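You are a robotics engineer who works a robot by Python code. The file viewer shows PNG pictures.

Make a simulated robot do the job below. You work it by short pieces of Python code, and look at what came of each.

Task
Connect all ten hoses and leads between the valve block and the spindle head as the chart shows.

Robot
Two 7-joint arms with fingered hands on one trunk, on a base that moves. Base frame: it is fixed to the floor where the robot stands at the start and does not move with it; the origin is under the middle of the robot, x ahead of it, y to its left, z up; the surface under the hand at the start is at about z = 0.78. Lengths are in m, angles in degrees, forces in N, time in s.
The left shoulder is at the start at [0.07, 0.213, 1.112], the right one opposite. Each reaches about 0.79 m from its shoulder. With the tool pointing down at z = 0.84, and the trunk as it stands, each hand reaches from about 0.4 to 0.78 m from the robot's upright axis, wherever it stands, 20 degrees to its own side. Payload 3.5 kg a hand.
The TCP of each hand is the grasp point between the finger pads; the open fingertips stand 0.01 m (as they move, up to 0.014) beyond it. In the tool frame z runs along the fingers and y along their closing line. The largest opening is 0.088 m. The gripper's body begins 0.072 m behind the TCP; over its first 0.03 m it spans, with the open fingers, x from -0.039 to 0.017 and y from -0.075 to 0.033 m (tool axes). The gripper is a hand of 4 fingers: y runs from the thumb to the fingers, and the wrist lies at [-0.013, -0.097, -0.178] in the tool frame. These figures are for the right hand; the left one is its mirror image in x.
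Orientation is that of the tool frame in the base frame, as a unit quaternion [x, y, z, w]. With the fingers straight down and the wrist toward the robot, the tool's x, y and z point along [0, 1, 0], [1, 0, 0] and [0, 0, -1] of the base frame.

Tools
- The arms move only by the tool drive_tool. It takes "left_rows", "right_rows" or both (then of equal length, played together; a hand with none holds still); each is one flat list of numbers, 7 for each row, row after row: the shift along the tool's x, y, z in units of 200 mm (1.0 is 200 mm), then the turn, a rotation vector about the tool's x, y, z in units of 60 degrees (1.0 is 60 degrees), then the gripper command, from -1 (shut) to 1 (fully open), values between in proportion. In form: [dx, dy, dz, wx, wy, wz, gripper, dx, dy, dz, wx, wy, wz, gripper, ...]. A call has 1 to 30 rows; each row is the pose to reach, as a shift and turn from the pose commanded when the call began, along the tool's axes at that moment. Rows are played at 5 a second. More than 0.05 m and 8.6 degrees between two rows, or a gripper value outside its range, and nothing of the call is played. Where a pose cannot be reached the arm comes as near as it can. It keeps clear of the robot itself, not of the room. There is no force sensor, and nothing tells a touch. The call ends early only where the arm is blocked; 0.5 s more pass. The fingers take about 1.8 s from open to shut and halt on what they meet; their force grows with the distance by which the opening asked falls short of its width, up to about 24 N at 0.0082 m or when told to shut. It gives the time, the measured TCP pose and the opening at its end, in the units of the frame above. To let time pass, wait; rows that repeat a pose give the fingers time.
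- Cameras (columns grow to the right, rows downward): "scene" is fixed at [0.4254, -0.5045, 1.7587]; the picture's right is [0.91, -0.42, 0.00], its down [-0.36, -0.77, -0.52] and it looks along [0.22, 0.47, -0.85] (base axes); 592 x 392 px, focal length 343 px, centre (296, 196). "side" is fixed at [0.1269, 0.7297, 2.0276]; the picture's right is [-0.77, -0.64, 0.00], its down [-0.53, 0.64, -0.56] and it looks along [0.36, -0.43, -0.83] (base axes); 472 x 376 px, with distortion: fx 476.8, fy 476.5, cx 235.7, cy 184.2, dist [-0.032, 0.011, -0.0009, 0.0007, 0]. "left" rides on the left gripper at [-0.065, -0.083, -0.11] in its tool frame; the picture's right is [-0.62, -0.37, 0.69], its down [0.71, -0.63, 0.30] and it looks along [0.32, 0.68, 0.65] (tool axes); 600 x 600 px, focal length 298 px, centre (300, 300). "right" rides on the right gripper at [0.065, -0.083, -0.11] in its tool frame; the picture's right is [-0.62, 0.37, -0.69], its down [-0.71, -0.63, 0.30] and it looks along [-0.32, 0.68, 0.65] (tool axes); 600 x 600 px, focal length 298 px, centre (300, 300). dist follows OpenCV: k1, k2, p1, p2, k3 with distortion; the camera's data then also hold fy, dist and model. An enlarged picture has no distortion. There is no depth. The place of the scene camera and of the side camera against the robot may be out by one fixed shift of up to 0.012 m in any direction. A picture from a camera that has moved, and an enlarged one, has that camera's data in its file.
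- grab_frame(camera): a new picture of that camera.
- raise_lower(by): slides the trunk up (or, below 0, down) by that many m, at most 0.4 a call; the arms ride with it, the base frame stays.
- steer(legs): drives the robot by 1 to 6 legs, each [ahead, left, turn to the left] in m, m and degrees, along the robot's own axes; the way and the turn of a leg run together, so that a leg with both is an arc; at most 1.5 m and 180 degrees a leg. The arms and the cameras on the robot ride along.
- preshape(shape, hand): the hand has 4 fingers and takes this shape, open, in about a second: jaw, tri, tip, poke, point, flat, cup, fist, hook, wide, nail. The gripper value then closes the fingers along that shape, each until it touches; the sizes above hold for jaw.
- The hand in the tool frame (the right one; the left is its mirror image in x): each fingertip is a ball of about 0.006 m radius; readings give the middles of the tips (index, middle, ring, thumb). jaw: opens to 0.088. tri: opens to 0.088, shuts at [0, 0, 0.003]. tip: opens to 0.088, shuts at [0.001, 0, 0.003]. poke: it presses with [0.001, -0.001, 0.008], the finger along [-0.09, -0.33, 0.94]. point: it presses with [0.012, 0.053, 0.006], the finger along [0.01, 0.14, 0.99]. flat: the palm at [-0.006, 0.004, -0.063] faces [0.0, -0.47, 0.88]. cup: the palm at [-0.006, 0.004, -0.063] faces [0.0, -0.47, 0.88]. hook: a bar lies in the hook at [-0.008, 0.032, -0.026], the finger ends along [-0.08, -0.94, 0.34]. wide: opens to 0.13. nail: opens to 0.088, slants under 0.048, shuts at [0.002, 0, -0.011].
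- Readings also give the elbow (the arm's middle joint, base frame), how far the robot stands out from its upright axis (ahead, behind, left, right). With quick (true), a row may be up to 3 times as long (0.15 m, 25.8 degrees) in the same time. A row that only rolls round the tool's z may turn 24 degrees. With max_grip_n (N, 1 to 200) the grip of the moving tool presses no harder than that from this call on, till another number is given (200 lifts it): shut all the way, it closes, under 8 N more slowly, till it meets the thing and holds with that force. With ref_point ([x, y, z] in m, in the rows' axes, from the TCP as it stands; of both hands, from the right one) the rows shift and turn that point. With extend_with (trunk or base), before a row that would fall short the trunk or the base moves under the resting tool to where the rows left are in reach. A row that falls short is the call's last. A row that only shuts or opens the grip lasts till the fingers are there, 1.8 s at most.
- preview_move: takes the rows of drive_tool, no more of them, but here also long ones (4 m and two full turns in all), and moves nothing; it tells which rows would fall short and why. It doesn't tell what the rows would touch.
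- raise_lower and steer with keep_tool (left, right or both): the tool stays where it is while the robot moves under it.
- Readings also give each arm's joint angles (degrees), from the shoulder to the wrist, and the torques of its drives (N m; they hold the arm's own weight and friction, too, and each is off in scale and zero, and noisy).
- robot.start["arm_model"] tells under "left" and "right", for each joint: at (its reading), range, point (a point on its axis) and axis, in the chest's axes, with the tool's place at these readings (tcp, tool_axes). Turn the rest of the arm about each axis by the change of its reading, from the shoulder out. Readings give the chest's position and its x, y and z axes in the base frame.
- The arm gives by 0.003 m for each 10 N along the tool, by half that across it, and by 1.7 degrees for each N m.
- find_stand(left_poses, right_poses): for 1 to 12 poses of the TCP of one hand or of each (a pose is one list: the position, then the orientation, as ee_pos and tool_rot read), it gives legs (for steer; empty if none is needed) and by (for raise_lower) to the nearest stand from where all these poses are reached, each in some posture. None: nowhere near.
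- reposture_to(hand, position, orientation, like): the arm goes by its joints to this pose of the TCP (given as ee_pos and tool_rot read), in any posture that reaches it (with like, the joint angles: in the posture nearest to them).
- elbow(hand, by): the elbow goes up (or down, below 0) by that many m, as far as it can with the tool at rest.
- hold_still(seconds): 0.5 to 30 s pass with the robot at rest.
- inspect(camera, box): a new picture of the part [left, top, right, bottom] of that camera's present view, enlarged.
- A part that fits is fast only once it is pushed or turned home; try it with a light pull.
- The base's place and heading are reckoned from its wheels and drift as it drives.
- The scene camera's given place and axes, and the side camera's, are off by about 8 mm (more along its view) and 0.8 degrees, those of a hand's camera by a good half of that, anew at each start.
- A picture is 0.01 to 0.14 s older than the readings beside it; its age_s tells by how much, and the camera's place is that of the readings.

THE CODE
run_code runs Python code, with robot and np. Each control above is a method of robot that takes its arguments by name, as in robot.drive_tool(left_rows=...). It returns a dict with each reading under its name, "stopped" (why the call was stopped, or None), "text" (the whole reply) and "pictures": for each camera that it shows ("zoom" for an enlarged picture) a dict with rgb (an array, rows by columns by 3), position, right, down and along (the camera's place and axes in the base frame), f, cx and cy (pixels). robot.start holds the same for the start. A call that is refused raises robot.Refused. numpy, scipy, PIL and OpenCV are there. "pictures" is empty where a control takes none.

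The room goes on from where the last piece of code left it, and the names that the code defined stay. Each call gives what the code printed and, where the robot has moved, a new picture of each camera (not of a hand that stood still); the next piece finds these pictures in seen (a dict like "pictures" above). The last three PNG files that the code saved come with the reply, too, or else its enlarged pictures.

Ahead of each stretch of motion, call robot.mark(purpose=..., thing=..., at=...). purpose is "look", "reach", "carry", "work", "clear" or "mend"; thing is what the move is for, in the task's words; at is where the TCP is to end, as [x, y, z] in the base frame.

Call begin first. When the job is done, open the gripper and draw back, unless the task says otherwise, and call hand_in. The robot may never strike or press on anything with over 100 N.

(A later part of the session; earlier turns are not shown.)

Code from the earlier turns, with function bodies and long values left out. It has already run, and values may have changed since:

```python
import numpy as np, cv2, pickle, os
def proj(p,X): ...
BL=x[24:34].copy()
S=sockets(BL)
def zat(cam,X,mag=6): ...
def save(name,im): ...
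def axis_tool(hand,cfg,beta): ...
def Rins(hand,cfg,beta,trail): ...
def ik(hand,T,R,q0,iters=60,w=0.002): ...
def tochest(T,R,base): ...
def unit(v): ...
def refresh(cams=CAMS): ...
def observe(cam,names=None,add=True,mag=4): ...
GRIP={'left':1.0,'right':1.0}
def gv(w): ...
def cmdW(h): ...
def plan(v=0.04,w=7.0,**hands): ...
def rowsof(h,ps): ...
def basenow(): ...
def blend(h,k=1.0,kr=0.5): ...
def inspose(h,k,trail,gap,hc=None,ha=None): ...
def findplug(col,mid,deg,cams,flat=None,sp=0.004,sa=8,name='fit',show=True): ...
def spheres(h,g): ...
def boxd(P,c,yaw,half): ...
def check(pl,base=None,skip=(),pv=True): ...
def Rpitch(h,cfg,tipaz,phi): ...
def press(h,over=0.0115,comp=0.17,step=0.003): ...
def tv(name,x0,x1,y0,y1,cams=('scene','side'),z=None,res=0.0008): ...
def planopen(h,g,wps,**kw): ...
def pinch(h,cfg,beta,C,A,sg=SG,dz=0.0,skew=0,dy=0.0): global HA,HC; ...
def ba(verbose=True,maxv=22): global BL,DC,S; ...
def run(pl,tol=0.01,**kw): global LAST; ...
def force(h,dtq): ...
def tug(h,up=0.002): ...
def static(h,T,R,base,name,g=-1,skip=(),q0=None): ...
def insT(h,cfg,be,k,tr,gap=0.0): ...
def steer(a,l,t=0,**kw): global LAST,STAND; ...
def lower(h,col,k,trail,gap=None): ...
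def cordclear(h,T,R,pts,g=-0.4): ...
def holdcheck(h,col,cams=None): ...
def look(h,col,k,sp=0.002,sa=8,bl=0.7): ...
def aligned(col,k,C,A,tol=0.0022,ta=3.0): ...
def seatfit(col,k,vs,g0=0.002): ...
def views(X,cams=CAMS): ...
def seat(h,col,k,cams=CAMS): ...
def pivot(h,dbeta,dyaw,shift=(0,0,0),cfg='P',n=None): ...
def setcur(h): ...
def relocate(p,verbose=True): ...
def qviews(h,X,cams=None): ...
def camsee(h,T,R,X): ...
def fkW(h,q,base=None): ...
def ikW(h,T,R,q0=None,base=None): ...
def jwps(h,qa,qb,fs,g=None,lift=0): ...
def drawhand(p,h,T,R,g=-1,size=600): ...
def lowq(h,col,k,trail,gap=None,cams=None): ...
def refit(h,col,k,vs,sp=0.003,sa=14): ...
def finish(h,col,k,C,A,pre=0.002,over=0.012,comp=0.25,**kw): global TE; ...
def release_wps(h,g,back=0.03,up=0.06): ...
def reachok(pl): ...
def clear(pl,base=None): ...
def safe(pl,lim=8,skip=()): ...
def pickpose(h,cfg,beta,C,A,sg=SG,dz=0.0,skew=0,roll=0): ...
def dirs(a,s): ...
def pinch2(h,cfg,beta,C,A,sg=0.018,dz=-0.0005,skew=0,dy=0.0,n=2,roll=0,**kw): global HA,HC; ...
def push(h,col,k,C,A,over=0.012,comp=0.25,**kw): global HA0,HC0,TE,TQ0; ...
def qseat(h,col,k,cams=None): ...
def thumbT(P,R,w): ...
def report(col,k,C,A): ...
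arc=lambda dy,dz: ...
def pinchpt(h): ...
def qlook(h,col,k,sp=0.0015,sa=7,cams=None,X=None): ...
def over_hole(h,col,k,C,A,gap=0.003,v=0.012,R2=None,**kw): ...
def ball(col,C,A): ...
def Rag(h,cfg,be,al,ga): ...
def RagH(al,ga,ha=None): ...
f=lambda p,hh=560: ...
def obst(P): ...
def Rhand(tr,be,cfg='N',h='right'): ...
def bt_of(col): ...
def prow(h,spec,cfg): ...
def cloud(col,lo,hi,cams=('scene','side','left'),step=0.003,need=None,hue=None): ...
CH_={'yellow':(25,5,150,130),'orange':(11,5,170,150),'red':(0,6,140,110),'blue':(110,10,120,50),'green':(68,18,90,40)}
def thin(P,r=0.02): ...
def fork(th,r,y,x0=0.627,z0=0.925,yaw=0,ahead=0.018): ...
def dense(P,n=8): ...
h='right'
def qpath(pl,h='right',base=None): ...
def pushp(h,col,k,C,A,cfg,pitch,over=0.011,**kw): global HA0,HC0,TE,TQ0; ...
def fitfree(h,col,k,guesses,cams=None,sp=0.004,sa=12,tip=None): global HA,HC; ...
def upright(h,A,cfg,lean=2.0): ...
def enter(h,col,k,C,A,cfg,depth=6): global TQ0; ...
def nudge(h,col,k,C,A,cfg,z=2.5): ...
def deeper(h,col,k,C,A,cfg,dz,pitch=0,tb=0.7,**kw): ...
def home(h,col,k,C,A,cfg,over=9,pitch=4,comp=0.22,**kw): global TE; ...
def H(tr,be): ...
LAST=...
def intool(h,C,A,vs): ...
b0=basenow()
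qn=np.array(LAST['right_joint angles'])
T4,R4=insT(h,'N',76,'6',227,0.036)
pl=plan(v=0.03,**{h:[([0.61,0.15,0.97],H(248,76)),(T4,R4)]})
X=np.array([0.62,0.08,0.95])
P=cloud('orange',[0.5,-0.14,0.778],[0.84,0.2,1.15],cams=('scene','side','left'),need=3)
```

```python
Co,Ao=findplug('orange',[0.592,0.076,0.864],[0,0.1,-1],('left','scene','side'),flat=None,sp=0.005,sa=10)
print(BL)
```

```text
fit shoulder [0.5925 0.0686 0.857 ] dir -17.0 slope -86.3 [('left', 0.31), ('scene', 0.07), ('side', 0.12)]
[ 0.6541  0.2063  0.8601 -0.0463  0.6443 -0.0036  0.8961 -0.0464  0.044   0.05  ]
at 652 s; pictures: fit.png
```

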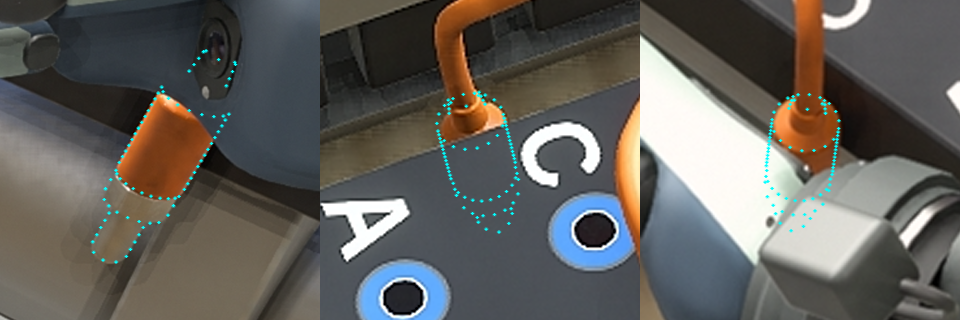

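```python
Py=thin(cloud('yellow',[0.58,-0.06,0.9],[0.80,0.27,1.15],cams=('scene','side','left'),need=3),0.025); print(np.round(Py[np.argsort(Py[:,1])],3))
Po=thin(cloud('orange',[0.57,0.03,0.885],[0.65,0.10,0.985],cams=('scene','side'),need=2,step=0.0015),0.008); print(np.round(Po[np.argsort(Po[:,2])],4))
PO2=np.array([[0.5925,0.0686,0.845],[0.591,0.069,0.90],[0.596,0.064,0.93],[0.609,0.055,0.948],[0.646,0.043,0.979],[0.694,0.048,1.001],[0.727,0.043,1.027],[0.74,0.06,1.01],[0.66,0.02,0.975],[0.598,-0.024,0.958],[0.599,-0.027,0.93]])
b=basenow(); print(LAST['left_joint angles'],cmdW('left')[0])
for tr,be in ((140,82),(148,82),(155,80)):
    R=Rins('left','N',be,tr); T=np.array([0.591,0.069,0.906])-R@[0.0008,0,0.003]; q=static('left',T,R,b,'grip tr%d'%tr)
for tr,be,s in ((165,80,0.048),(175,80,0.048),(175,55,0.012),(190,55,0.012)):
    R=Rins('left','N',be,tr); T=S['6']+[0,0,s]-R@[0.0008,0,0.003]; q=static('left',T,R,b,'6 tr%d be%d'%(tr,be),q0=q); print(cordclear('left',T,R,Py,-0.8))
```

```text
[[ 0.643 -0.027  0.922]
 [ 0.645 -0.021  0.956]
 [ 0.644  0.001  0.969]
 [ 0.659  0.048  0.981]
 [ 0.701  0.096  1.006]
 [ 0.72   0.102  1.022]
 [ 0.737  0.113  1.035]
 [ 0.757  0.141  1.04 ]
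 [ 0.758  0.15   1.037]
 [ 0.749  0.16   1.031]
 [ 0.72   0.182  1.011]
 [ 0.705  0.195  0.999]
 [ 0.673  0.213  0.98 ]
 [ 0.658  0.219  0.971]
 [ 0.638  0.223  0.955]
 [ 0.621  0.228  0.936]
 [ 0.612  0.232  0.911]]
[[0.5947 0.0758 0.885 ]
 [0.597  0.0668 0.885 ]
 [0.5923 0.0723 0.8865]
 [0.6146 0.0385 0.888 ]
 [0.5939 0.0724 0.8897]
 [0.588  0.0686 0.8929]
 [0.6153 0.0397 0.8959]
 [0.5925 0.0768 0.8967]
 [0.6166 0.0393 0.904 ]
 [0.621  0.0405 0.909 ]
 [0.6218 0.037  0.915 ]
 [0.591  0.0675 0.918 ]
 [0.6281 0.0336 0.9236]
 [0.6352 0.0345 0.9285]
 [0.5929 0.0687 0.9285]
 [0.6294 0.0348 0.93  ]
 [0.5978 0.064  0.9353]
 [0.6342 0.0343 0.9358]
 [0.6401 0.0337 0.9368]
 [0.6024 0.0602 0.9413]
 [0.6388 0.0342 0.9431]
 [0.6447 0.0339 0.9441]
 [0.612  0.0555 0.945 ]
 [0.6072 0.0564 0.9471]
 [0.6433 0.0347 0.9506]
 [0.6486 0.0342 0.951 ]
 [0.6119 0.0534 0.9524]
 [0.6173 0.0513 0.9567]
 [0.6473 0.0348 0.9584]
 [0.63   0.0495 0.9606]
 [0.6234 0.0499 0.9613]
 [0.6357 0.0482 0.9663]
 [0.6492 0.0354 0.9664]
 [0.6297 0.0483 0.9667]
 [0.636  0.0466 0.972 ]
 [0.642  0.045  0.9757]
 [0.6466 0.0436 0.9807]
 [0.6495 0.042  0.9814]]
[147.5, 38.8, -26.1, 111.6, -56.0, -36.4, -16.9] [0.5352 0.5298 0.9801]
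grip tr140             [ 75 -22  62  81  -9 103  12] e 0.003 m 0 {'spindle': (12, 'tmcp')}
grip tr148             [ 71 -22  66  74  -1 108  16] e 0.047 m 0 {'spindle': (9, 'tmcp')}
grip tr155             [ 67 -22  71  68   3 112  16] e 0.085 m 0 {'spindle': (10, 'tmcp')}
6 tr165 be80           [ 70 -13  75  79   4 114  17] e 0.008 m 0 {'valve': (19, 'flange'), 'p3': (11, 'rpip')}
{}
6 tr175 be80           [ 67 -20  77  67   2 114  16] e 0.030 m 0 {'valve': (22, 'flange'), 'spindle': (20, 'wrist'), 'p3': (14, 'rpip')}
{}
6 tr175 be55           [ 60 -20  93  66   0 114  -8] e 0.017 m 0 {'valve': (7, 'rpip'), 'p3': (10, 'rpip')}
{}
6 tr190 be55           [ 60 -22  97  45  -2 114  -3] e 0.082 m 0 {'valve': (7, 'rpip'), 'spindle': (19, 'flange'), 'p3': (17, 'mpip')}
{}
at 657 s; pictures: 2062_zoom.png, 2063_zoom.png, 2064_zoom.png
```

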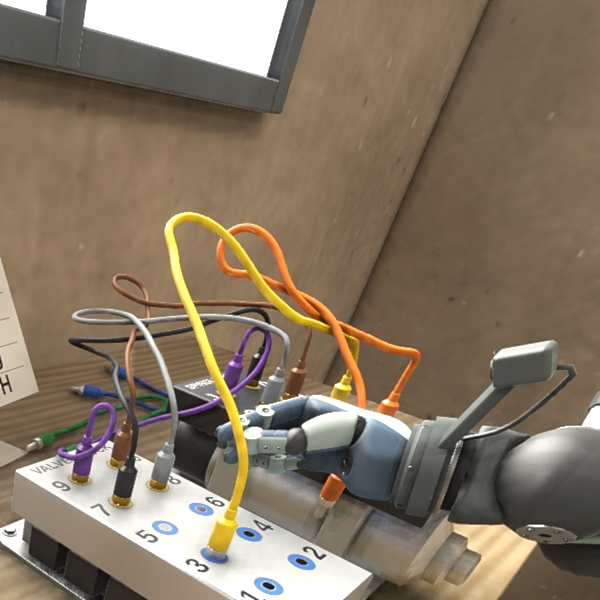

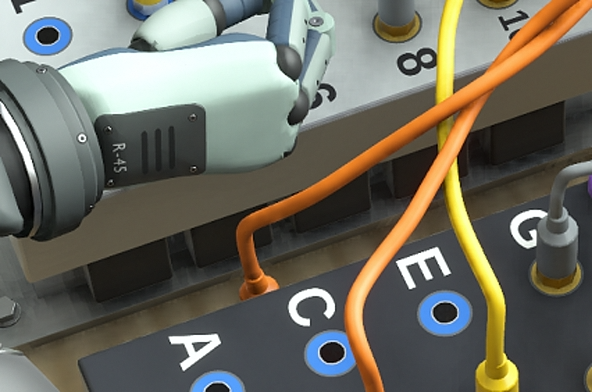

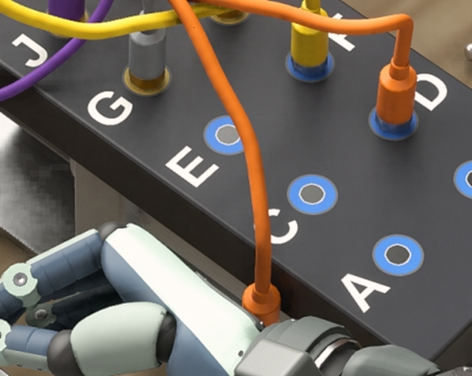

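```python
for bx,by in ((0.126,0.07),(0.126,0.02)):
    b2=[bx,by,b[2],b[3]]; print(b2); q=np.array(LAST['left_joint angles'])
    for tr,be,P_ in ((110,60,[0.55,0.2,0.97]),(135,75,[0.565,0.11,0.93]),(145,82,[0.591,0.069,0.906])):
        R=Rins('left','N',be,tr); T=np.array(P_)-R@[0.0008,0,0.003]; q=static('left',T,R,b2,'grip tr%d'%tr,q0=q)
    for tr,be,s in ((165,80,0.07),(165,80,0.048),(170,55,0.012),(185,55,0.012)):
        R=Rins('left','N',be,tr); T=S['6']+[0,0,s]-R@[0.0008,0,0.003]; q=static('left',T,R,b2,'6 tr%d be%d'%(tr,be),q0=q)
T,R=cmdW(h)
pl=planopen(h,-1,[([0.63,0.172,0.95],H(230,76)),([0.605,0.15,1.01],H(245,72)),([0.585,0.11,1.035],H(268,62))],v=0.035); print(safe(pl))
for nm,Pc in (('yellow',Py),('orange',dense(PO2))): print(nm,[(i,cordclear(h,p[0],p[1],Pc,-1)) for i,p in enumerate(pl[h]) if cordclear(h,p[0],p[1],Pc,-1)])
Te,Re,_=pl[h][-1]; print([cordclear(h,Te-[0,d,0],Re,np.vstack([dense(PO2),Py]),-1) for d in (0.05,0.1,0.15,0.2,0.25)])
```

```text
[0.126, 0.07, 0.2, 1.112]
grip tr110             [144  42  -8 144 -42  36 -20] e 0.040 m 0 {}
grip tr135             [  -3    8  126  140  -64   38 -135] e 0.000 m 4 {}
grip tr145             [  -2   -2  123  120  -65   19 -124] e 0.000 m 19 {'spindle': (10, 'tmcp')}
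6 tr165 be80           [   9   -5  134  117  -79   22 -132] e 0.000 m 5 {'p3': (15, 'rpip')}
6 tr165 be80           [   7   -4  134  114  -76   20 -126] e 0.000 m 8 {'valve': (19, 'flange'), 'p3': (11, 'rpip')}
6 tr170 be55           [  11  -22  146  108  -84   22 -160] e 0.017 m 0 {'valve': (7, 'rpip'), 'p3': (7, 'rpip')}
6 tr185 be55           [  16  -22  146   94  -84    9 -151] e 0.074 m 0 {'valve': (7, 'rpip'), 'p3': (15, 'mpip')}
[0.126, 0.02, 0.2, 1.112]
grip tr110             [150  39 -25 144 -52  23 -21] e 0.013 m 0 {}
grip tr135             [   0   25  127  144  -64   43 -122] e 0.004 m 0 {}
grip tr145             [  -2    8  125  127  -65   24 -120] e 0.000 m 17 {'spindle': (10, 'tmcp')}
6 tr165 be80           [   6    1  141  123  -73   27 -130] e 0.000 m 6 {'p3': (15, 'rpip')}
6 tr165 be80           [   5    3  140  120  -72   26 -124] e 0.000 m 7 {'valve': (19, 'flange'), 'p3': (11, 'rpip')}
6 tr170 be55           [  11  -17  146  115  -84   30 -163] e 0.047 m 0 {'valve': (7, 'rpip'), 'p3': (7, 'rpip')}
6 tr185 be55           [  15  -22  146  103  -84   13 -156] e 0.077 m 0 {'valve': (7, 'rpip'), 'p3': (15, 'mpip')}
right 8 rows; margin (4, 2) err 0.0000 end q [127.  88.  58. 127.  25. -10. -18.] {}
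True
yellow []
orange []
[{}, {}, {}, {}, {}]
at 659 s; pictures: scene, side
```

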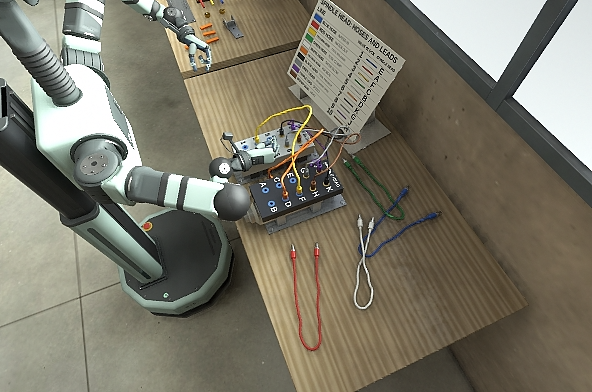

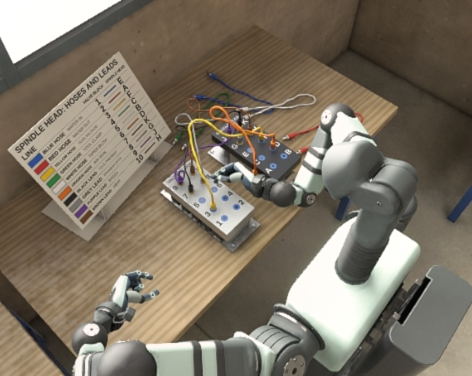

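```python
PL_=np.array([0.0008,0,0.003])
seq=[(110,60,[0.56,0.22,0.98]),(125,70,[0.56,0.16,0.95]),(138,78,[0.568,0.10,0.92]),(145,82,[0.591,0.069,0.906]),(155,82,[0.62,0.13,0.94]),(165,80,S['6']+[0,0,0.065]),(165,80,S['6']+[0,0,0.048]),(168,68,S['6']+[0,0,0.03]),(170,55,S['6']+[0,0,0.012])]
for bx,by in ((0.06,0.08),(0.06,0.0),(0.0,0.06),(0.0,-0.02),(0.09,-0.05),(0.06,0.16)):
    b2=[bx,by,b[2],b[3]]; q=np.array(LAST['left_joint angles']); out=[]
    for tr,be,P_ in seq:
        R=Rins('left','N',be,tr); T=np.array(P_)-R@PL_; q,e,m=ik('left',*tochest(T,R,b2),q,iters=30); out.append('%s e%.0f m%.0f'%(np.round(q).astype(int).tolist(),e*1000,m))
    print(bx,by); print('\n'.join('   '+o for o in out[1::1][1::2]+out[-1:]))
print(robot.start['arm_model']['left']['range'])
```

```text
0.06 0.08
   [109, -2, 19, 123, -52, 98, 14] e0 m17
   [95, 16, 47, 113, -24, 104, 13] e0 m11
   [86, 22, 56, 105, -15, 103, 14] e0 m12
   [62, 24, 93, 100, -12, 105, -23] e0 m10
   [62, 24, 93, 100, -12, 105, -23] e0 m10
0.06 0.0
   [31, 39, 102, 128, -73, 48, -92] e0 m11
   [17, 13, 132, 118, -71, 38, -113] e0 m13
   [21, 15, 132, 105, -75, 38, -107] e0 m9
   [24, -7, 146, 99, -84, 43, -150] e39 m0
   [24, -7, 146, 99, -84, 43, -150] e39 m0
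0.0 0.06
   [104, 16, 32, 114, -33, 82, 14] e0 m30
   [91, 22, 53, 103, -23, 91, 8] e0 m24
   [83, 24, 61, 93, -19, 90, 7] e0 m25
   [60, 22, 102, 87, -5, 94, -25] e0 m21
   [60, 22, 102, 87, -5, 94, -25] e0 m21
0.0 -0.02
   [96, 31, 29, 116, -73, 67, -29] e0 m11
   [98, 29, 37, 108, -45, 84, -2] e0 m31
   [86, 34, 52, 97, -34, 83, -2] e0 m32
   [56, 34, 108, 94, -6, 88, -30] e0 m27
   [56, 34, 108, 94, -6, 88, -30] e0 m27
0.09 -0.05
   [32, 53, 94, 136, -75, 44, -85] e0 m8
   [12, 25, 133, 127, -71, 41, -109] e0 m13
   [17, 26, 133, 115, -75, 42, -103] e0 m9
   [19, 0, 146, 111, -84, 47, -155] e62 m0
   [19, 0, 146, 111, -84, 47, -155] e62 m0
0.06 0.16
   [88, 10, 60, 114, 4, 98, 25] e0 m17
   [81, 9, 69, 103, 3, 106, 20] e0 m9
   [77, 11, 70, 95, 0, 106, 18] e0 m9
   [61, 9, 97, 89, 0, 108, -15] e0 m7
   [61, 9, 97, 89, 0, 108, -15] e0 m7
[[-66.0, 170.0], [-23.0, 147.0], [-147.0, 147.0], [2.0, 144.0], [-84.0, 84.0], [-115.0, 115.0], [-172.0, 172.0]]
at 659 s; pictures: none, as the robot has not moved
```

```python
robot.mark(purpose='clear',thing='right hand away from the valve block',at=[0.585,0.11,1.035])
pl=plan(v=0.035,**{h:[([0.63,0.172,0.95],H(230,76),gv(0.01)),([0.605,0.15,1.01],H(245,72),gv(0.02)),([0.585,0.11,1.035],H(268,62),gv(0.028))]})
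if run(pl):
    robot.mark(purpose='mend',thing='step to reach the hanging orange plug with the left hand',at=[0.465,-0.13,1.035])
    steer(-0.12,-0.24); observe('left'); observe('right'); ba(); print(basenow(),cmdW('left')[0],cmdW('right')[0])
    Co,Ao=findplug('orange',[0.5925,0.0686,0.873],[0,0,-1],('left','scene','side'),flat=None,sp=0.004,sa=8)
```

```text
right t=662.0 at [0.5836 0.1103 1.0365] off [-1.4  0.3  1.5] 0.3 deg open 0.0268 q [154.  87.  31. 128.  24. -10. -16.] cz 1.1091
None [0.0042, 0.0587, 0.1]
left A(0.1,1.8) B(0.2,1.7) C(0.4,1.8) E(0.7,1.9)
right 1(-0.9,3.3) 2(-0.8,3.1) 4(-0.8,3.2) 5(-1.0,3.4) 6(-0.8,3.3) A(-0.2,2.7) B(-0.1,2.7) C(-0.3,2.9)
ba: rms 0.18 valve shift [-0.  0.  0.] z 0.8600921283302858 odo [ 0.38  2.78 -0.47] left [0.6 1.8 2.1]| right [ 1.5 -2.   3.6] last [-0.26  0.09 -0.05  0.02  0.03 -0.07]
[0.0062, 0.0584, 0.1, 1.1096] [0.4151 0.289  0.9796] [ 0.4641 -0.1305  1.0363]
fit shoulder [0.5939 0.064  0.8558] dir -57.4 slope -78.7 [('left', 0.32), ('scene', 0.1), ('side', 0.21)]
at 665 s; pictures: scene, right, left, side, fit.png
```

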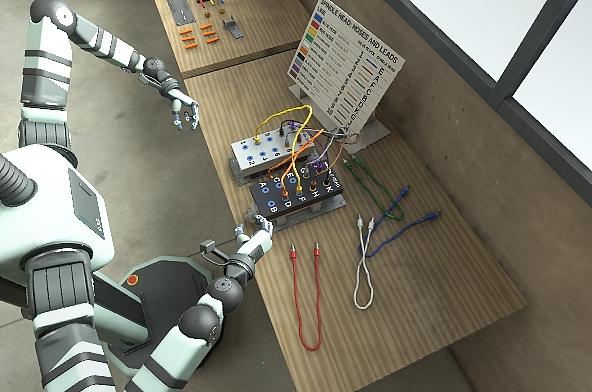

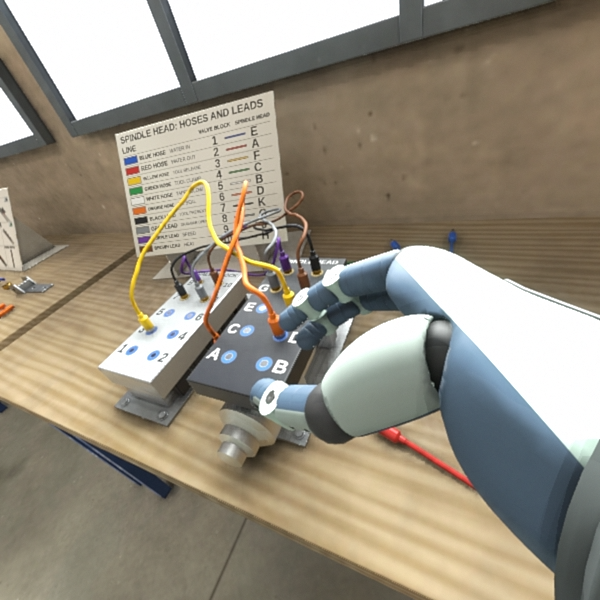

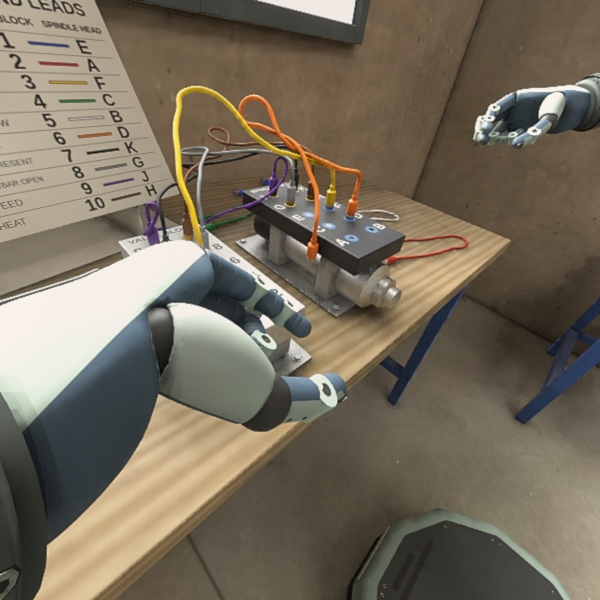

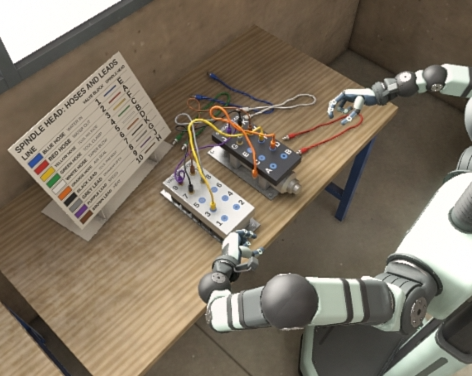

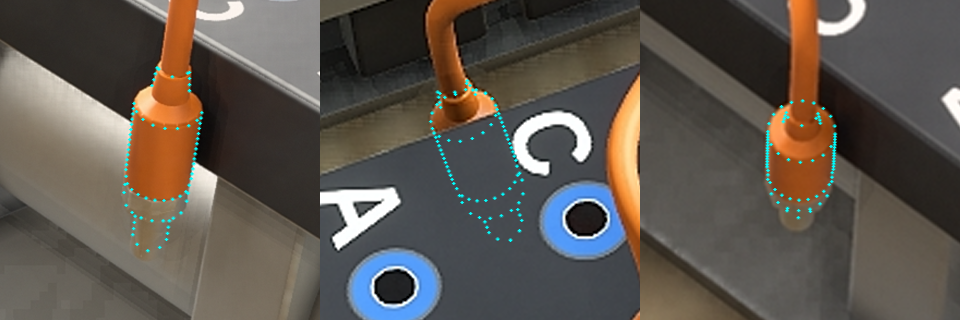

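```python
h='left'; PIN=np.array([0.0008,0,0.003])
def HL(tr,be): return Rins('left','N',be,tr)
G=np.array([0.590,0.069,0.906]); Rg=HL(145,82); Tg=G-Rg@PIN; Tpre=Tg-0.035*Rg[:,2]+[0,0,0.004]
robot.mark(purpose='reach',thing='orange hose just above its hanging plug',at=[float(x) for x in Tg])
LAST=robot.preshape(shape='tri',hand='left'); GRIP['left']=1
g=gv(0.024)
pl=plan(v=0.04,left=[([0.49,0.2,0.96],HL(120,68),gv(0.04)),(Tpre,Rg,g)],right=[([0.66,-0.17,1.03],H(272,60))])
if safe(pl):
    run(pl); refresh(); observe('left'); observe('right'); ba(); print(blend('left'))
    Co,Ao=findplug('orange',Co-0.016*Ao,Ao,('left','scene','side'),flat=None,sp=0.003,sa=8)
```

```text
left 14 rows; margin (0, 11) err 0.0002 end q [  23.   11.  117.  109.  -71.   38. -104.] {'spindle': (21.3, 'ttip', 13)}
right 14 rows; margin (19, 0) err 0.0000 end q [110.  49.  54.  67.   1. -39. -12.] {}
left t=669.6 at [0.5594 0.0909 0.9166] off [0.2 0.4 0.5] 0.2 deg open 0.0232 q [  35.   16.  102.  108.  -85.   45. -101.] cz 1.1069
right t=669.6 at [ 0.6569 -0.1707  1.0304] off [-3.1 -0.7  0.4] 0.1 deg open 0.0271 q [116.  48.  42.  69. -10. -38.  -4.] cz 1.1069
left A(0.3,-0.1) C(0.4,-0.1) E(0.5,-0.1)
right A(-0.1,-1.9) C(-0.1,-2.1) B(-0.3,-1.8) E(-0.1,-2.2)
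ba: rms 0.18 valve shift [-0.  0. -0.] z 0.8600873024770105 odo [ 0.39  2.45 -0.38] left [0.6 1.9 2.1]| right [ 1.5 -2.   3.6] last [-0.61 -0.1   0.82  0.03 -0.12  0.  ]
[ 0.9456  0.1541 -0.1681]
fit shoulder [0.5945 0.0654 0.8556] dir -42.2 slope -80.0 [('left', 0.15), ('scene', 0.1), ('side', 0.15)]
at 670 s; pictures: scene, right, left, side, fit.png
```

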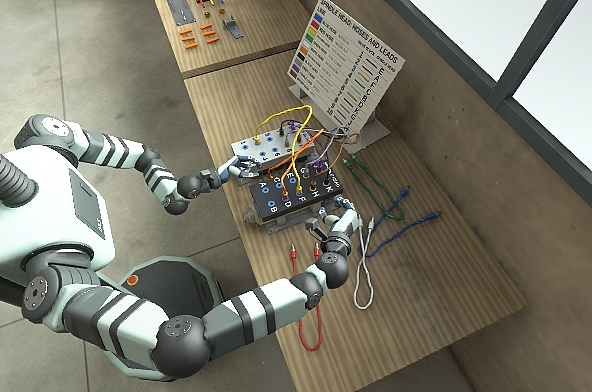

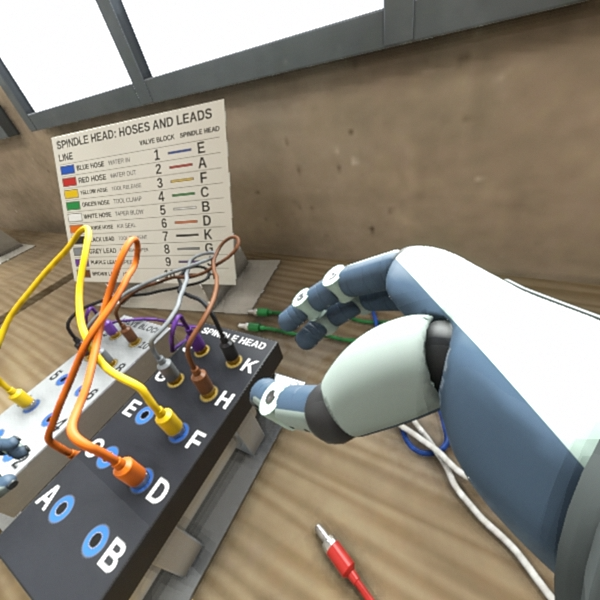

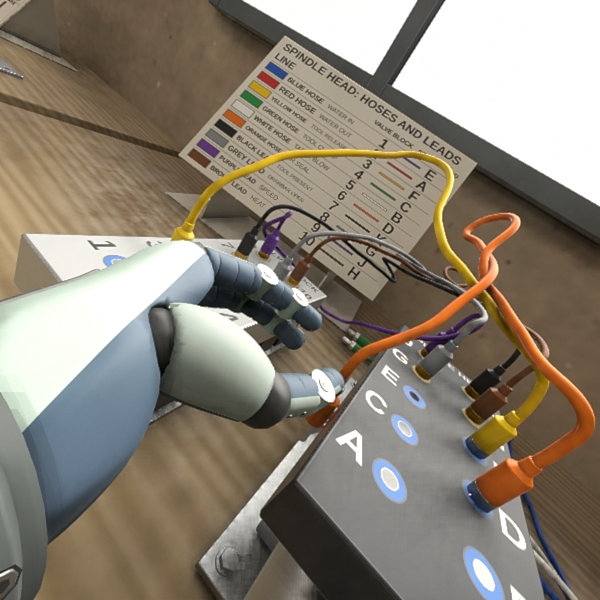

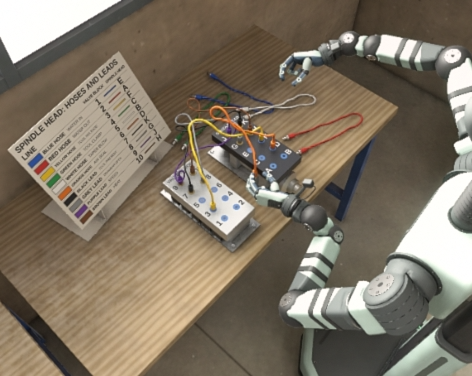

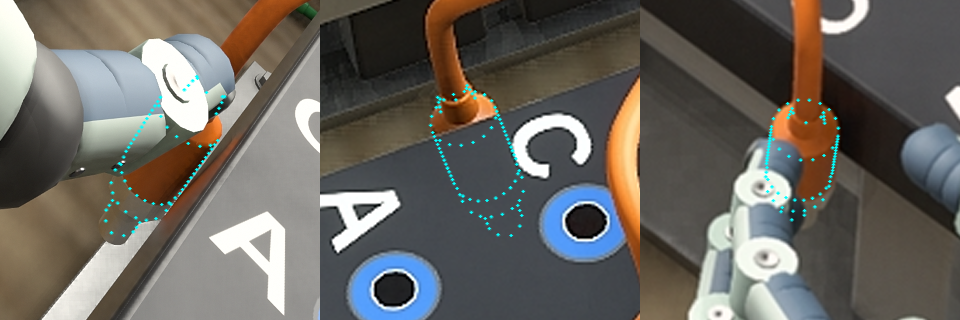

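```python
def at(tr,be,P_): R=HL(tr,be); return (np.array(P_)-R@PIN,R)
for trf,bef in ((165,80),(168,72),(175,80),(165,88)):
    wps=[at(145,82,G),at(148,82,G+[0.003,0.02,0.025]),at(158,82,[0.625,0.14,0.94]),at(trf,bef,S['6']+[0,0,0.07]),at(trf,bef,S['6']+[0,0,0.02])]
    pl=plan(v=0.03,left=wps); print(trf,bef,safe(pl,lim=2))
r=robot.preview_move(left_rows=rowsof('left',[pl['left'][0]])); 
# hose line near the grip
X=G; vs=[relocate(zat(c,X,6 if c!='left' else 2.5)) for c in ('left','right','scene','side')]
ims=[]
for p in vs:
    im=p['rgb'].copy()
    for z in (0.896,0.906,0.916,0.926):
        u=proj(p,[G[0],G[1],z])[0]; cv2.circle(im,(int(u[0]),int(u[1])),3,(0,255,255),-1)
    u=proj(p,G)[0].astype(int); r_=int(0.035*p['f']/((G-p['position'])@p['along'])); im=cv2.copyMakeBorder(im,r_,r_,r_,r_,cv2.BORDER_CONSTANT); ims.append(cv2.resize(im[u[1]:u[1]+2*r_,u[0]:u[0]+2*r_],(360,360)))
save('z',np.hstack(ims))
```

```text
left 9 rows; margin (9, 6) err 0.0000 end q [ 29.   5. 129.  84. -71.  35. -96.] {'valve': (-7.6, 'flange', 8), 'spindle': (4.4, 'ttip', 1), 'p8': (29.8, 'itip', 8), 'p3': (7.3, 'rpip', 7)}
UNSAFE left valve -7.6 flange row 8
165 80 False
left 9 rows; margin (0, 6) err 0.0010 end q [  33.    2.  128.   82.  -79.   43. -108.] {'valve': (2.7, 'rpip', 8), 'spindle': (4.5, 'ttip', 1), 'p8': (30.6, 'itip', 8), 'p3': (7.0, 'rpip', 7)}
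168 72 True
left 10 rows; margin (0, 6) err 0.0024 end q [ 33.  -4. 128.  72. -83.  32. -99.] {'valve': (-5.2, 'edge', 9), 'spindle': (4.4, 'ttip', 1), 'p8': (32.7, 'itip', 9), 'p3': (10.9, 'rpip', 8), 'nose': (31.6, 'wrist', 9)}
UNSAFE left valve -5.2 edge row 9
175 80 False
left 9 rows; margin (11, 0) err 0.0000 end q [ 28.   5. 127.  80. -70.  27. -86.] {'valve': (-22.4, 'flange', 8), 'spindle': (4.4, 'ttip', 1), 'p8': (29.9, 'itip', 8), 'p3': (9.1, 'ipip', 8)}
UNSAFE left valve -22.4 flange row 8
165 88 False
   left rings ['A', 'C', 'E'][-0.01  0.   -0.07  0.01 -0.   -0.01]
   right rings []
at 670 s; pictures: scene, side, z.png
```

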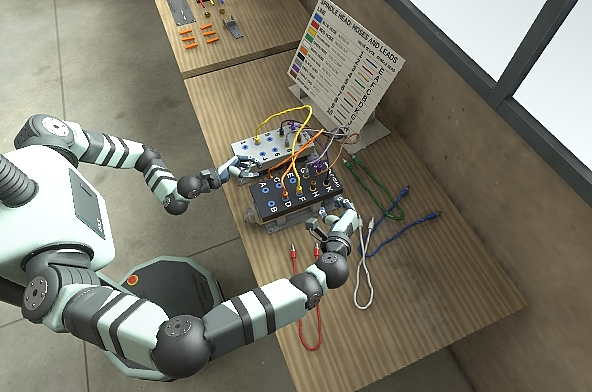

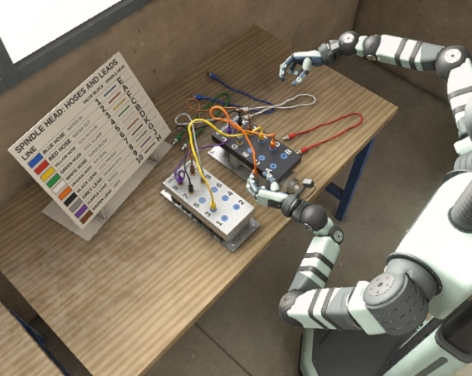

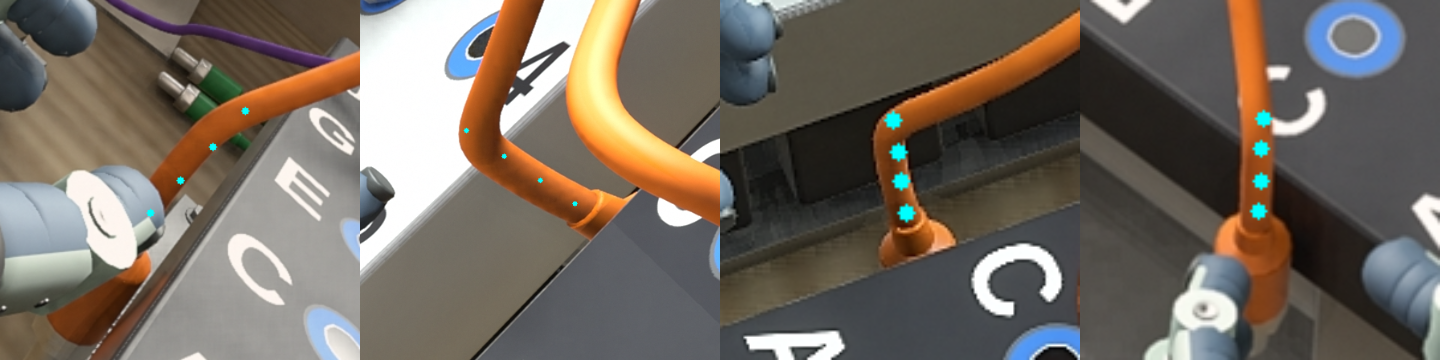

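```python
def centre(col,vs,X0,r=0.006,step=0.00025,wts=None):
    xs=np.arange(-r,r,step); Gd=np.stack(np.meshgrid(xs,xs,[0],indexing='ij'),-1).reshape(-1,3)+X0; cost=np.zeros(len(Gd))
    for i,p in enumerate(vs):
        hsv=cv2.cvtColor(p['rgb'],cv2.COLOR_RGB2HSV).astype(int); h0,dh,s0,v0=CH_[col]
        m=((np.abs((hsv[...,0]-h0+90)%180-90)<=dh+2)&(hsv[...,1]>=s0)).astype(np.uint8); m=cv2.morphologyEx(m,cv2.MORPH_CLOSE,np.ones((5,5),np.uint8))
        D=cv2.distanceTransform(m,cv2.DIST_L2,5)-cv2.distanceTransform(1-m,cv2.DIST_L2,5); u=proj(p,Gd).astype(int); sc=((X0-p['position'])@p['along'])/p['f']*1000
        d=D[np.clip(u[:,1],0,D.shape[0]-1),np.clip(u[:,0],0,D.shape[1]-1)]*sc; cost+=(wts[i] if wts else 1)*(d.max()-d)**2
    return Gd[np.argmin(cost)],cost.min()
Ls=[]
for z in (0.900,0.906,0.912):
    P_,c=centre('orange',vs,np.array([0.590,0.069,z]),wts=[1,0.6,0.3,0.3]); Ls.append(P_); print(P_,round(c,2))
Ah=unit(Ls[0]-Ls[2]); print(Ah)
```

```text
[0.5905 0.0685 0.9   ] 4.31
[0.5892 0.071  0.906 ] 0.04
[0.5892 0.0713 0.912 ] 0.08
[ 0.101  -0.2222 -0.9697]
at 670 s; pictures: none, as the robot has not moved
```

```python
G=np.array([0.5892,0.0711,0.9075]); Tg,Rg=at(145,86,G); Tg=Tg+0.0006*Rg[:,2]; T,R=cmdW('left')
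pl=plan(v=0.014,left=[(Tg,Rg)])
if safe(pl,lim=3):
    run(pl); refresh(['left','right']); print(blend('left'))
    vs=[relocate(zat(c,G,6 if c!='left' else 2.5)) for c in ('left','right','scene','side')]
    Tm,Rm=cmdW('left'); print('pin at',Tm+Rm@PIN, 'tips',np.round((Tm+np.array(LAST['left_fingertips'])[[0,1,3]]@Rm.T-G)@Rm*1000,1))
    def crop4(vs,X,r=0.03,n=360,pts=()):
        ims=[]
        for p in vs:
            im=p['rgb'].copy()
            for Q in pts: u=proj(p,Q)[0]; cv2.circle(im,(int(u[0]),int(u[1])),2,(0,255,255),-1)
            u=proj(p,X)[0].astype(int); r_=int(r*p['f']/((X-p['position'])@p['along'])); im=cv2.copyMakeBorder(im,r_,r_,r_,r_,cv2.BORDER_CONSTANT); ims.append(cv2.resize(im[u[1]:u[1]+2*r_,u[0]:u[0]+2*r_],(n,n)))
        return np.hstack(ims)
    save('z',crop4(vs,G,pts=[G,G+[0,0,0.008],G-[0,0,0.008]]))
```

```text
left 4 rows; margin (10, 0) err 0.0000 end q [ 24.   8. 120. 100. -64.  32. -95.] {'valve': (31.1, 'edge', 1), 'spindle': (6.1, 'ttip', 3)}
left t=670.9 at [0.5856 0.0709 0.9078] off [-1.7 -1.5 -0.7] 0.2 deg open 0.0252 q [ 32.  11. 108.  99. -72.  37. -90.] cz 1.1074
[1.3273 0.7174 0.5087]
   left rings ['C', 'E'][ 0.4   0.45 -0.27 -0.04 -0.02 -0.03]
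   right rings []
pin at [0.5886 0.0696 0.9071] tips [[ -7.2  16.1   0.4]
 [  6.6  16.9   0.4]
 [ -0.7 -20.1  -0.9]]
at 671 s; pictures: scene, left, side, z.png
```

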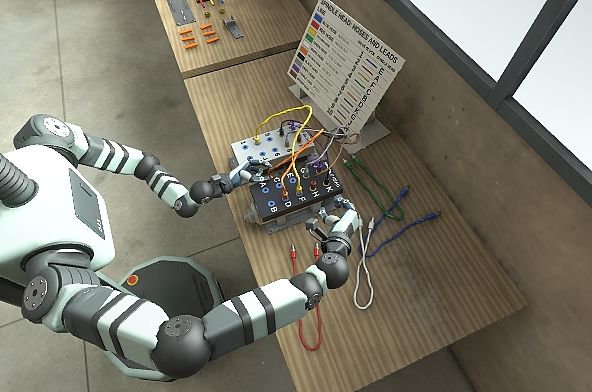

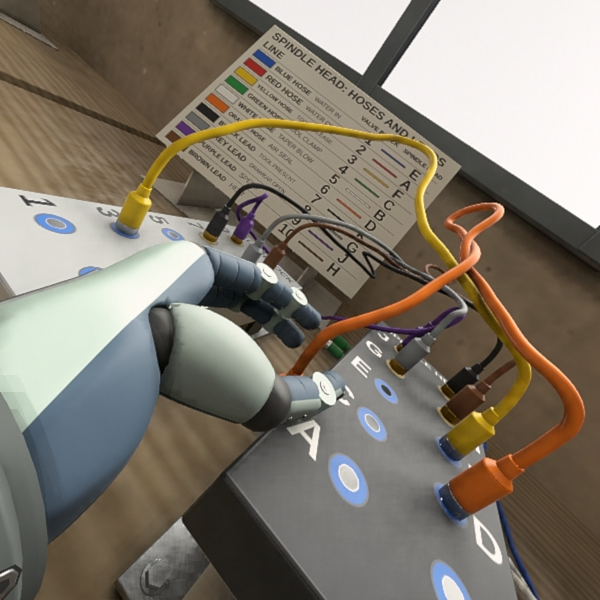

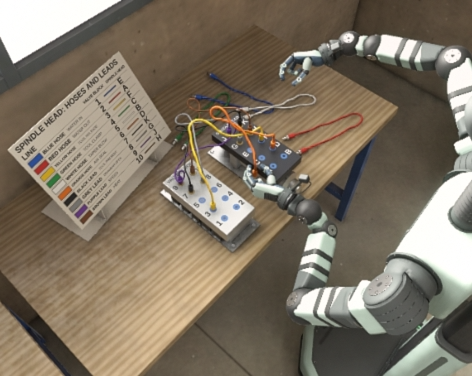

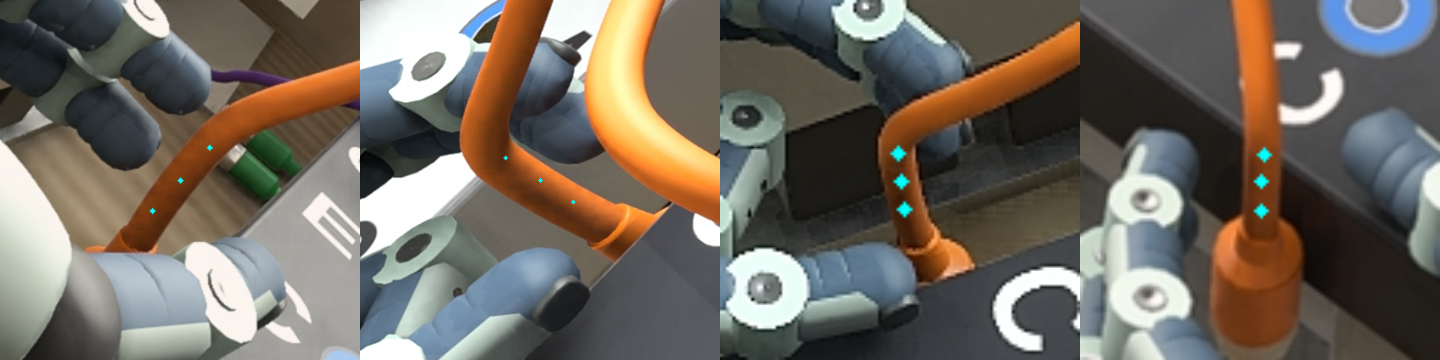

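```python
T,R=cmdW('left'); T2=T+0.0006*R[:,2]+0.0012*R[:,1]
run({'left':[(T2,R,gv(0.012)),(T2,R,-1),(T2,R,-1)]},max_grip_n=12); print(np.array(LAST['left_fingertips'])[[0,1,3]])
refresh(['left','right'])
vs=[relocate(zat(c,G-[0,0,0.02],6 if c!='left' else 2.2)) for c in ('left','right','scene','side')]
save('z',crop4(vs,G-[0,0,0.018],r=0.04))
```

```text
left t=672.8 at [0.5881 0.0719 0.9086] off [ 0.7 -0.   0.6] 0.2 deg open 0.0 q [ 32.  12. 108.  98. -72.  38. -89.] cz 1.1074
[[-0.0077  0.0022  0.0023]
 [ 0.01    0.0053  0.004 ]
 [ 0.0014 -0.0109  0.003 ]]
   left rings ['A', 'C', 'E'][ 0.26 -0.34  0.33  0.03 -0.03 -0.02]
   right rings ['C'][-0.05 -0.38  0.15  0.11  0.01  0.06]
at 673 s; pictures: scene, left, side, z.png
```

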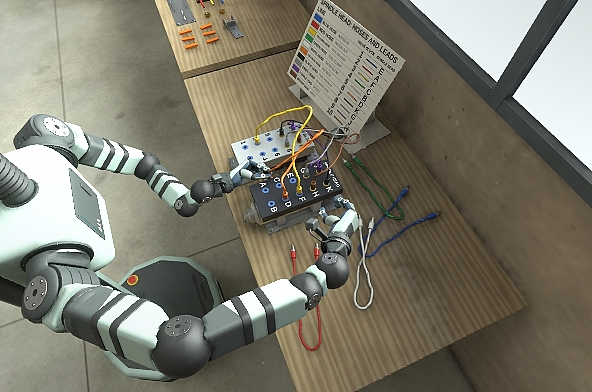

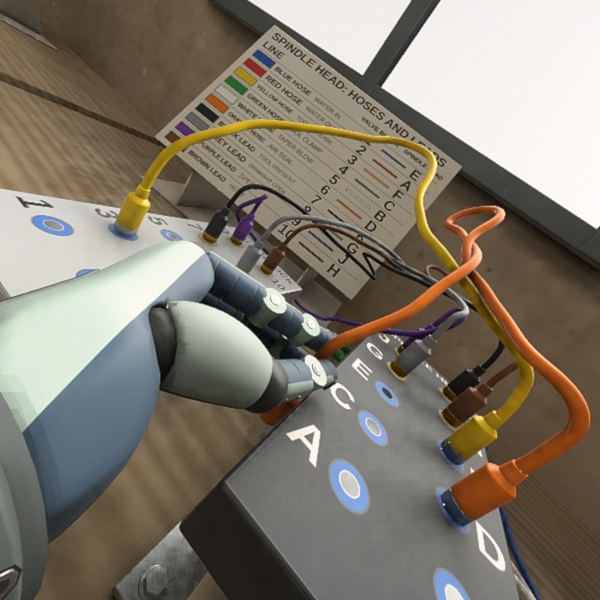

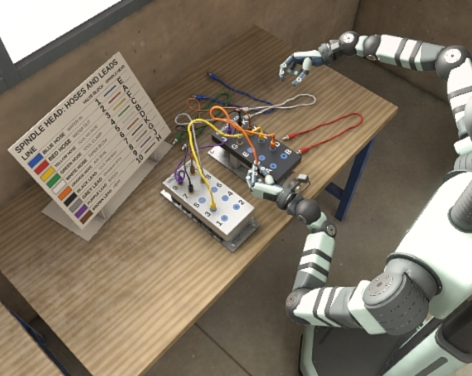

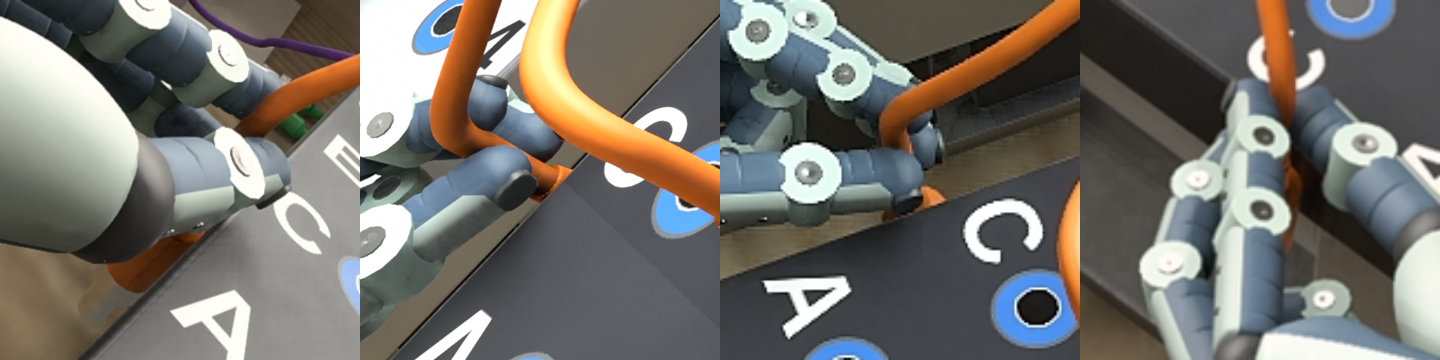

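```python
robot.mark(purpose='carry',thing='second orange hose plug to socket 6',at=[float(x) for x in S['6']+[0,0,0.07]])
pl=plan(v=0.022,left=[at(147,85,G+[0.003,0.018,0.012]),at(156,82,[0.622,0.135,0.945])])
if safe(pl,lim=3):
    run(pl); print(np.array(LAST['left_fingertips'])[[0,1,3]]); refresh(['right'])
    HA=axis_tool('left','N',90); HC=PIN+0.051*HA
    C,A,vs=qlook('left','orange',None,sp=0.005,sa=14,cams=('left','right','scene','side')); print(C,A)
```

```text
left 5 rows; margin (13, 4) err 0.0000 end q [  27.    3.  130.  101.  -71.   38. -111.] {'valve': (31.7, 'edge', 0), 'spindle': (16.1, 'ttip', 0)}
left t=674.5 at [0.6187 0.1344 0.9457] off [-0.7 -1.8 -0.5] 0.1 deg open 0.0 q [  32.    7.  123.  100.  -76.   42. -107.] cz 1.1087
[[-0.0069  0.002   0.0038]
 [ 0.0098  0.0027  0.0039]
 [ 0.0014 -0.0109  0.003 ]]
   left rings []
   right rings ['2', '4', '5'][-0.2  -0.21  0.27  0.07 -0.01  0.04]
held [ 0.0534 -0.0145  0.0087] [ 0.9755 -0.1954  0.1011] beta 84.1 pinch at s=-53.3 off [-0.1 -0.2  0.1] [('left', 0.18), ('right', 0.39), ('scene', 0.27), ('side', 0.12)]
  tips s [-61.7 -45.5 -51.2] beyond axis [ 1.5 -0.1 -0.4] side [-2.5 -6.5  8.5]
[0.6146 0.1225 0.8921] [-0.1121 -0.164  -0.9801]
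at 674 s; pictures: scene, left, side, held.png
```

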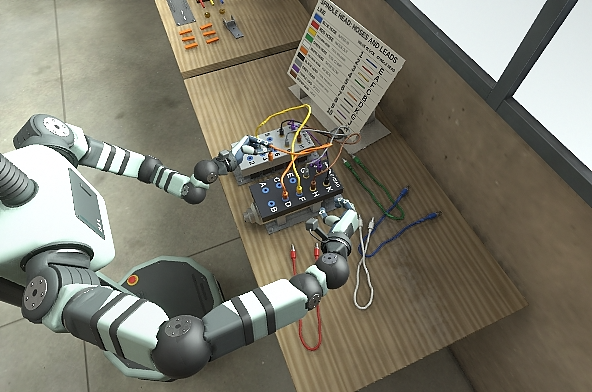

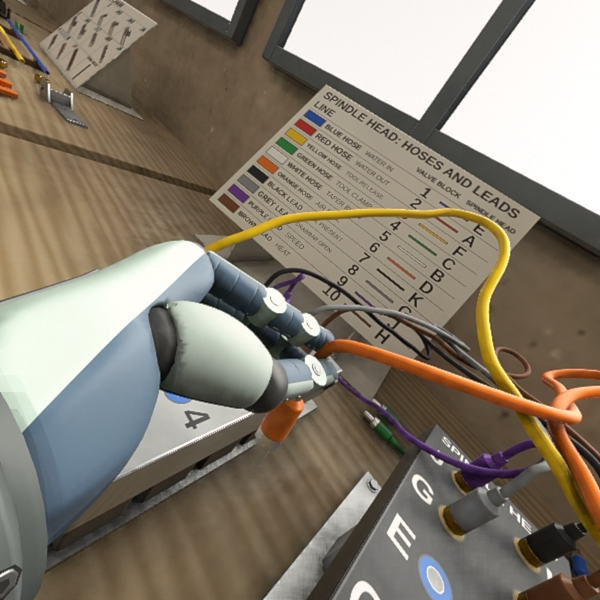

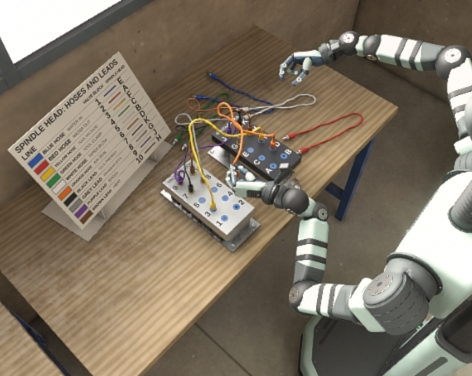

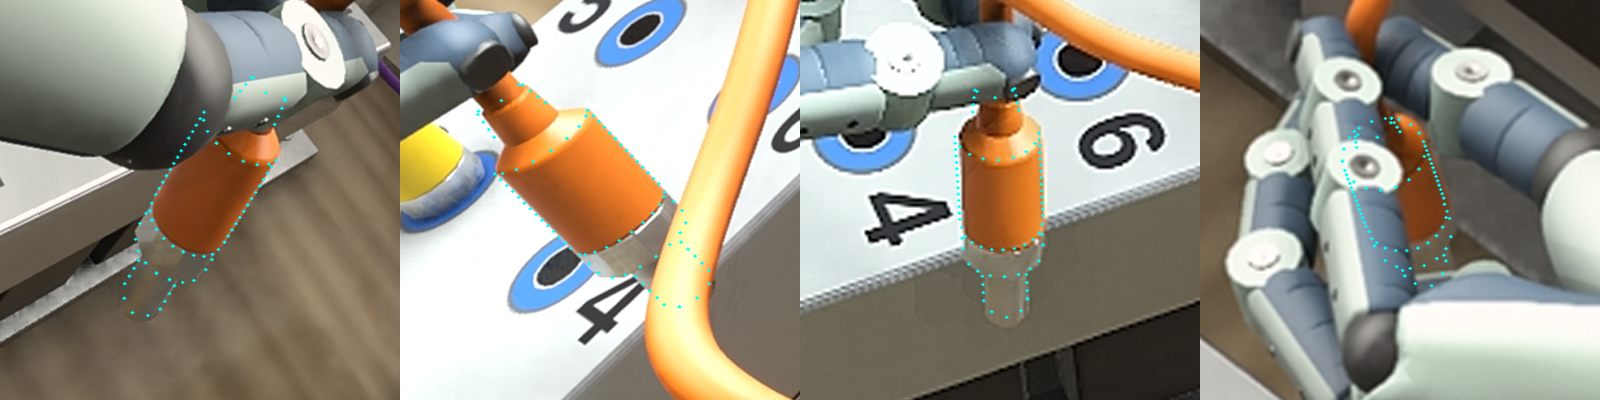

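```python
h='left'
for tr in (166,172):
    T4,R4=inspose(h,'6',tr,0.007); static(h,T4,R4,basenow(),'end %d'%tr,q0=np.array(LAST['left_joint angles']))
T4,R4=inspose(h,'6',168,0.028)
pl=plan(v=0.02,left=[(T4,R4)]); print(cordclear(h,T4,R4,dense(Py[np.argsort(Py[:,2])][:6]),-1))
if safe(pl,lim=5):
    run(pl); refresh(['right']); C,A,vs=qlook('left','orange','6',sp=0.003,sa=8); report('orange','6',C,A); print(np.array(LAST['left_fingertips'])[[0,1,3]])
```

```text
end 166                [  30    6  129   85  -71   27 -103] e 0.000 m 13 {'valve': (12, 'flange'), 'p3': (9, 'rpip')}
end 172                [  31    0  130   79  -76   23 -107] e 0.000 m 8 {'valve': (11, 'flange'), 'p3': (9, 'rpip')}
{'idip': 4, 'mpip': -3, 'mdip': -3, 'rpip': 1, 'rdip': 1}
left 4 rows; margin (11, 0) err 0.0000 end q [  31.    3.  131.   87.  -73.   27. -110.] {'valve': (31.8, 'flange', 3), 'p3': (23.5, 'rpip', 3)}
left t=675.7 at [0.6504 0.183  0.9431] off [-0.2 -2.6 -0.8] 0.4 deg open 0.0 q [  35.    6.  124.   86.  -79.   32. -107.] cz 1.1085
   left rings ['4', '5', '6'][ 0.12  0.39 -0.6   0.01 -0.04 -0.03]
   right rings ['4'][-0.03 -0.22  0.06  0.08  0.    0.06]
held [ 0.0515 -0.0163  0.0056] [ 0.9715 -0.2351  0.0311] beta 88.2 pinch at s=-51.3 off [-0.1 -0.3 -0.5] [('left', 0.25), ('right', 0.32), ('scene', 0.24)]
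  tip - socket [-4.5 -1.9 15.9] shoulder - socket [-3.4 -1.5 29.8] tilt [-4.4 -1.4]
  tips s [-60.2 -43.1 -49.1] beyond axis [ 0.6  0.3 -0.6] side [-1.6 -5.2  9. ]
  ball [-4.3 -1.8] bottom 13.8 lean 4.6
[[-0.0069  0.002   0.0038]
 [ 0.0106  0.0015  0.0042]
 [ 0.0014 -0.0109  0.003 ]]
at 676 s; pictures: scene, left, side, held.png
```

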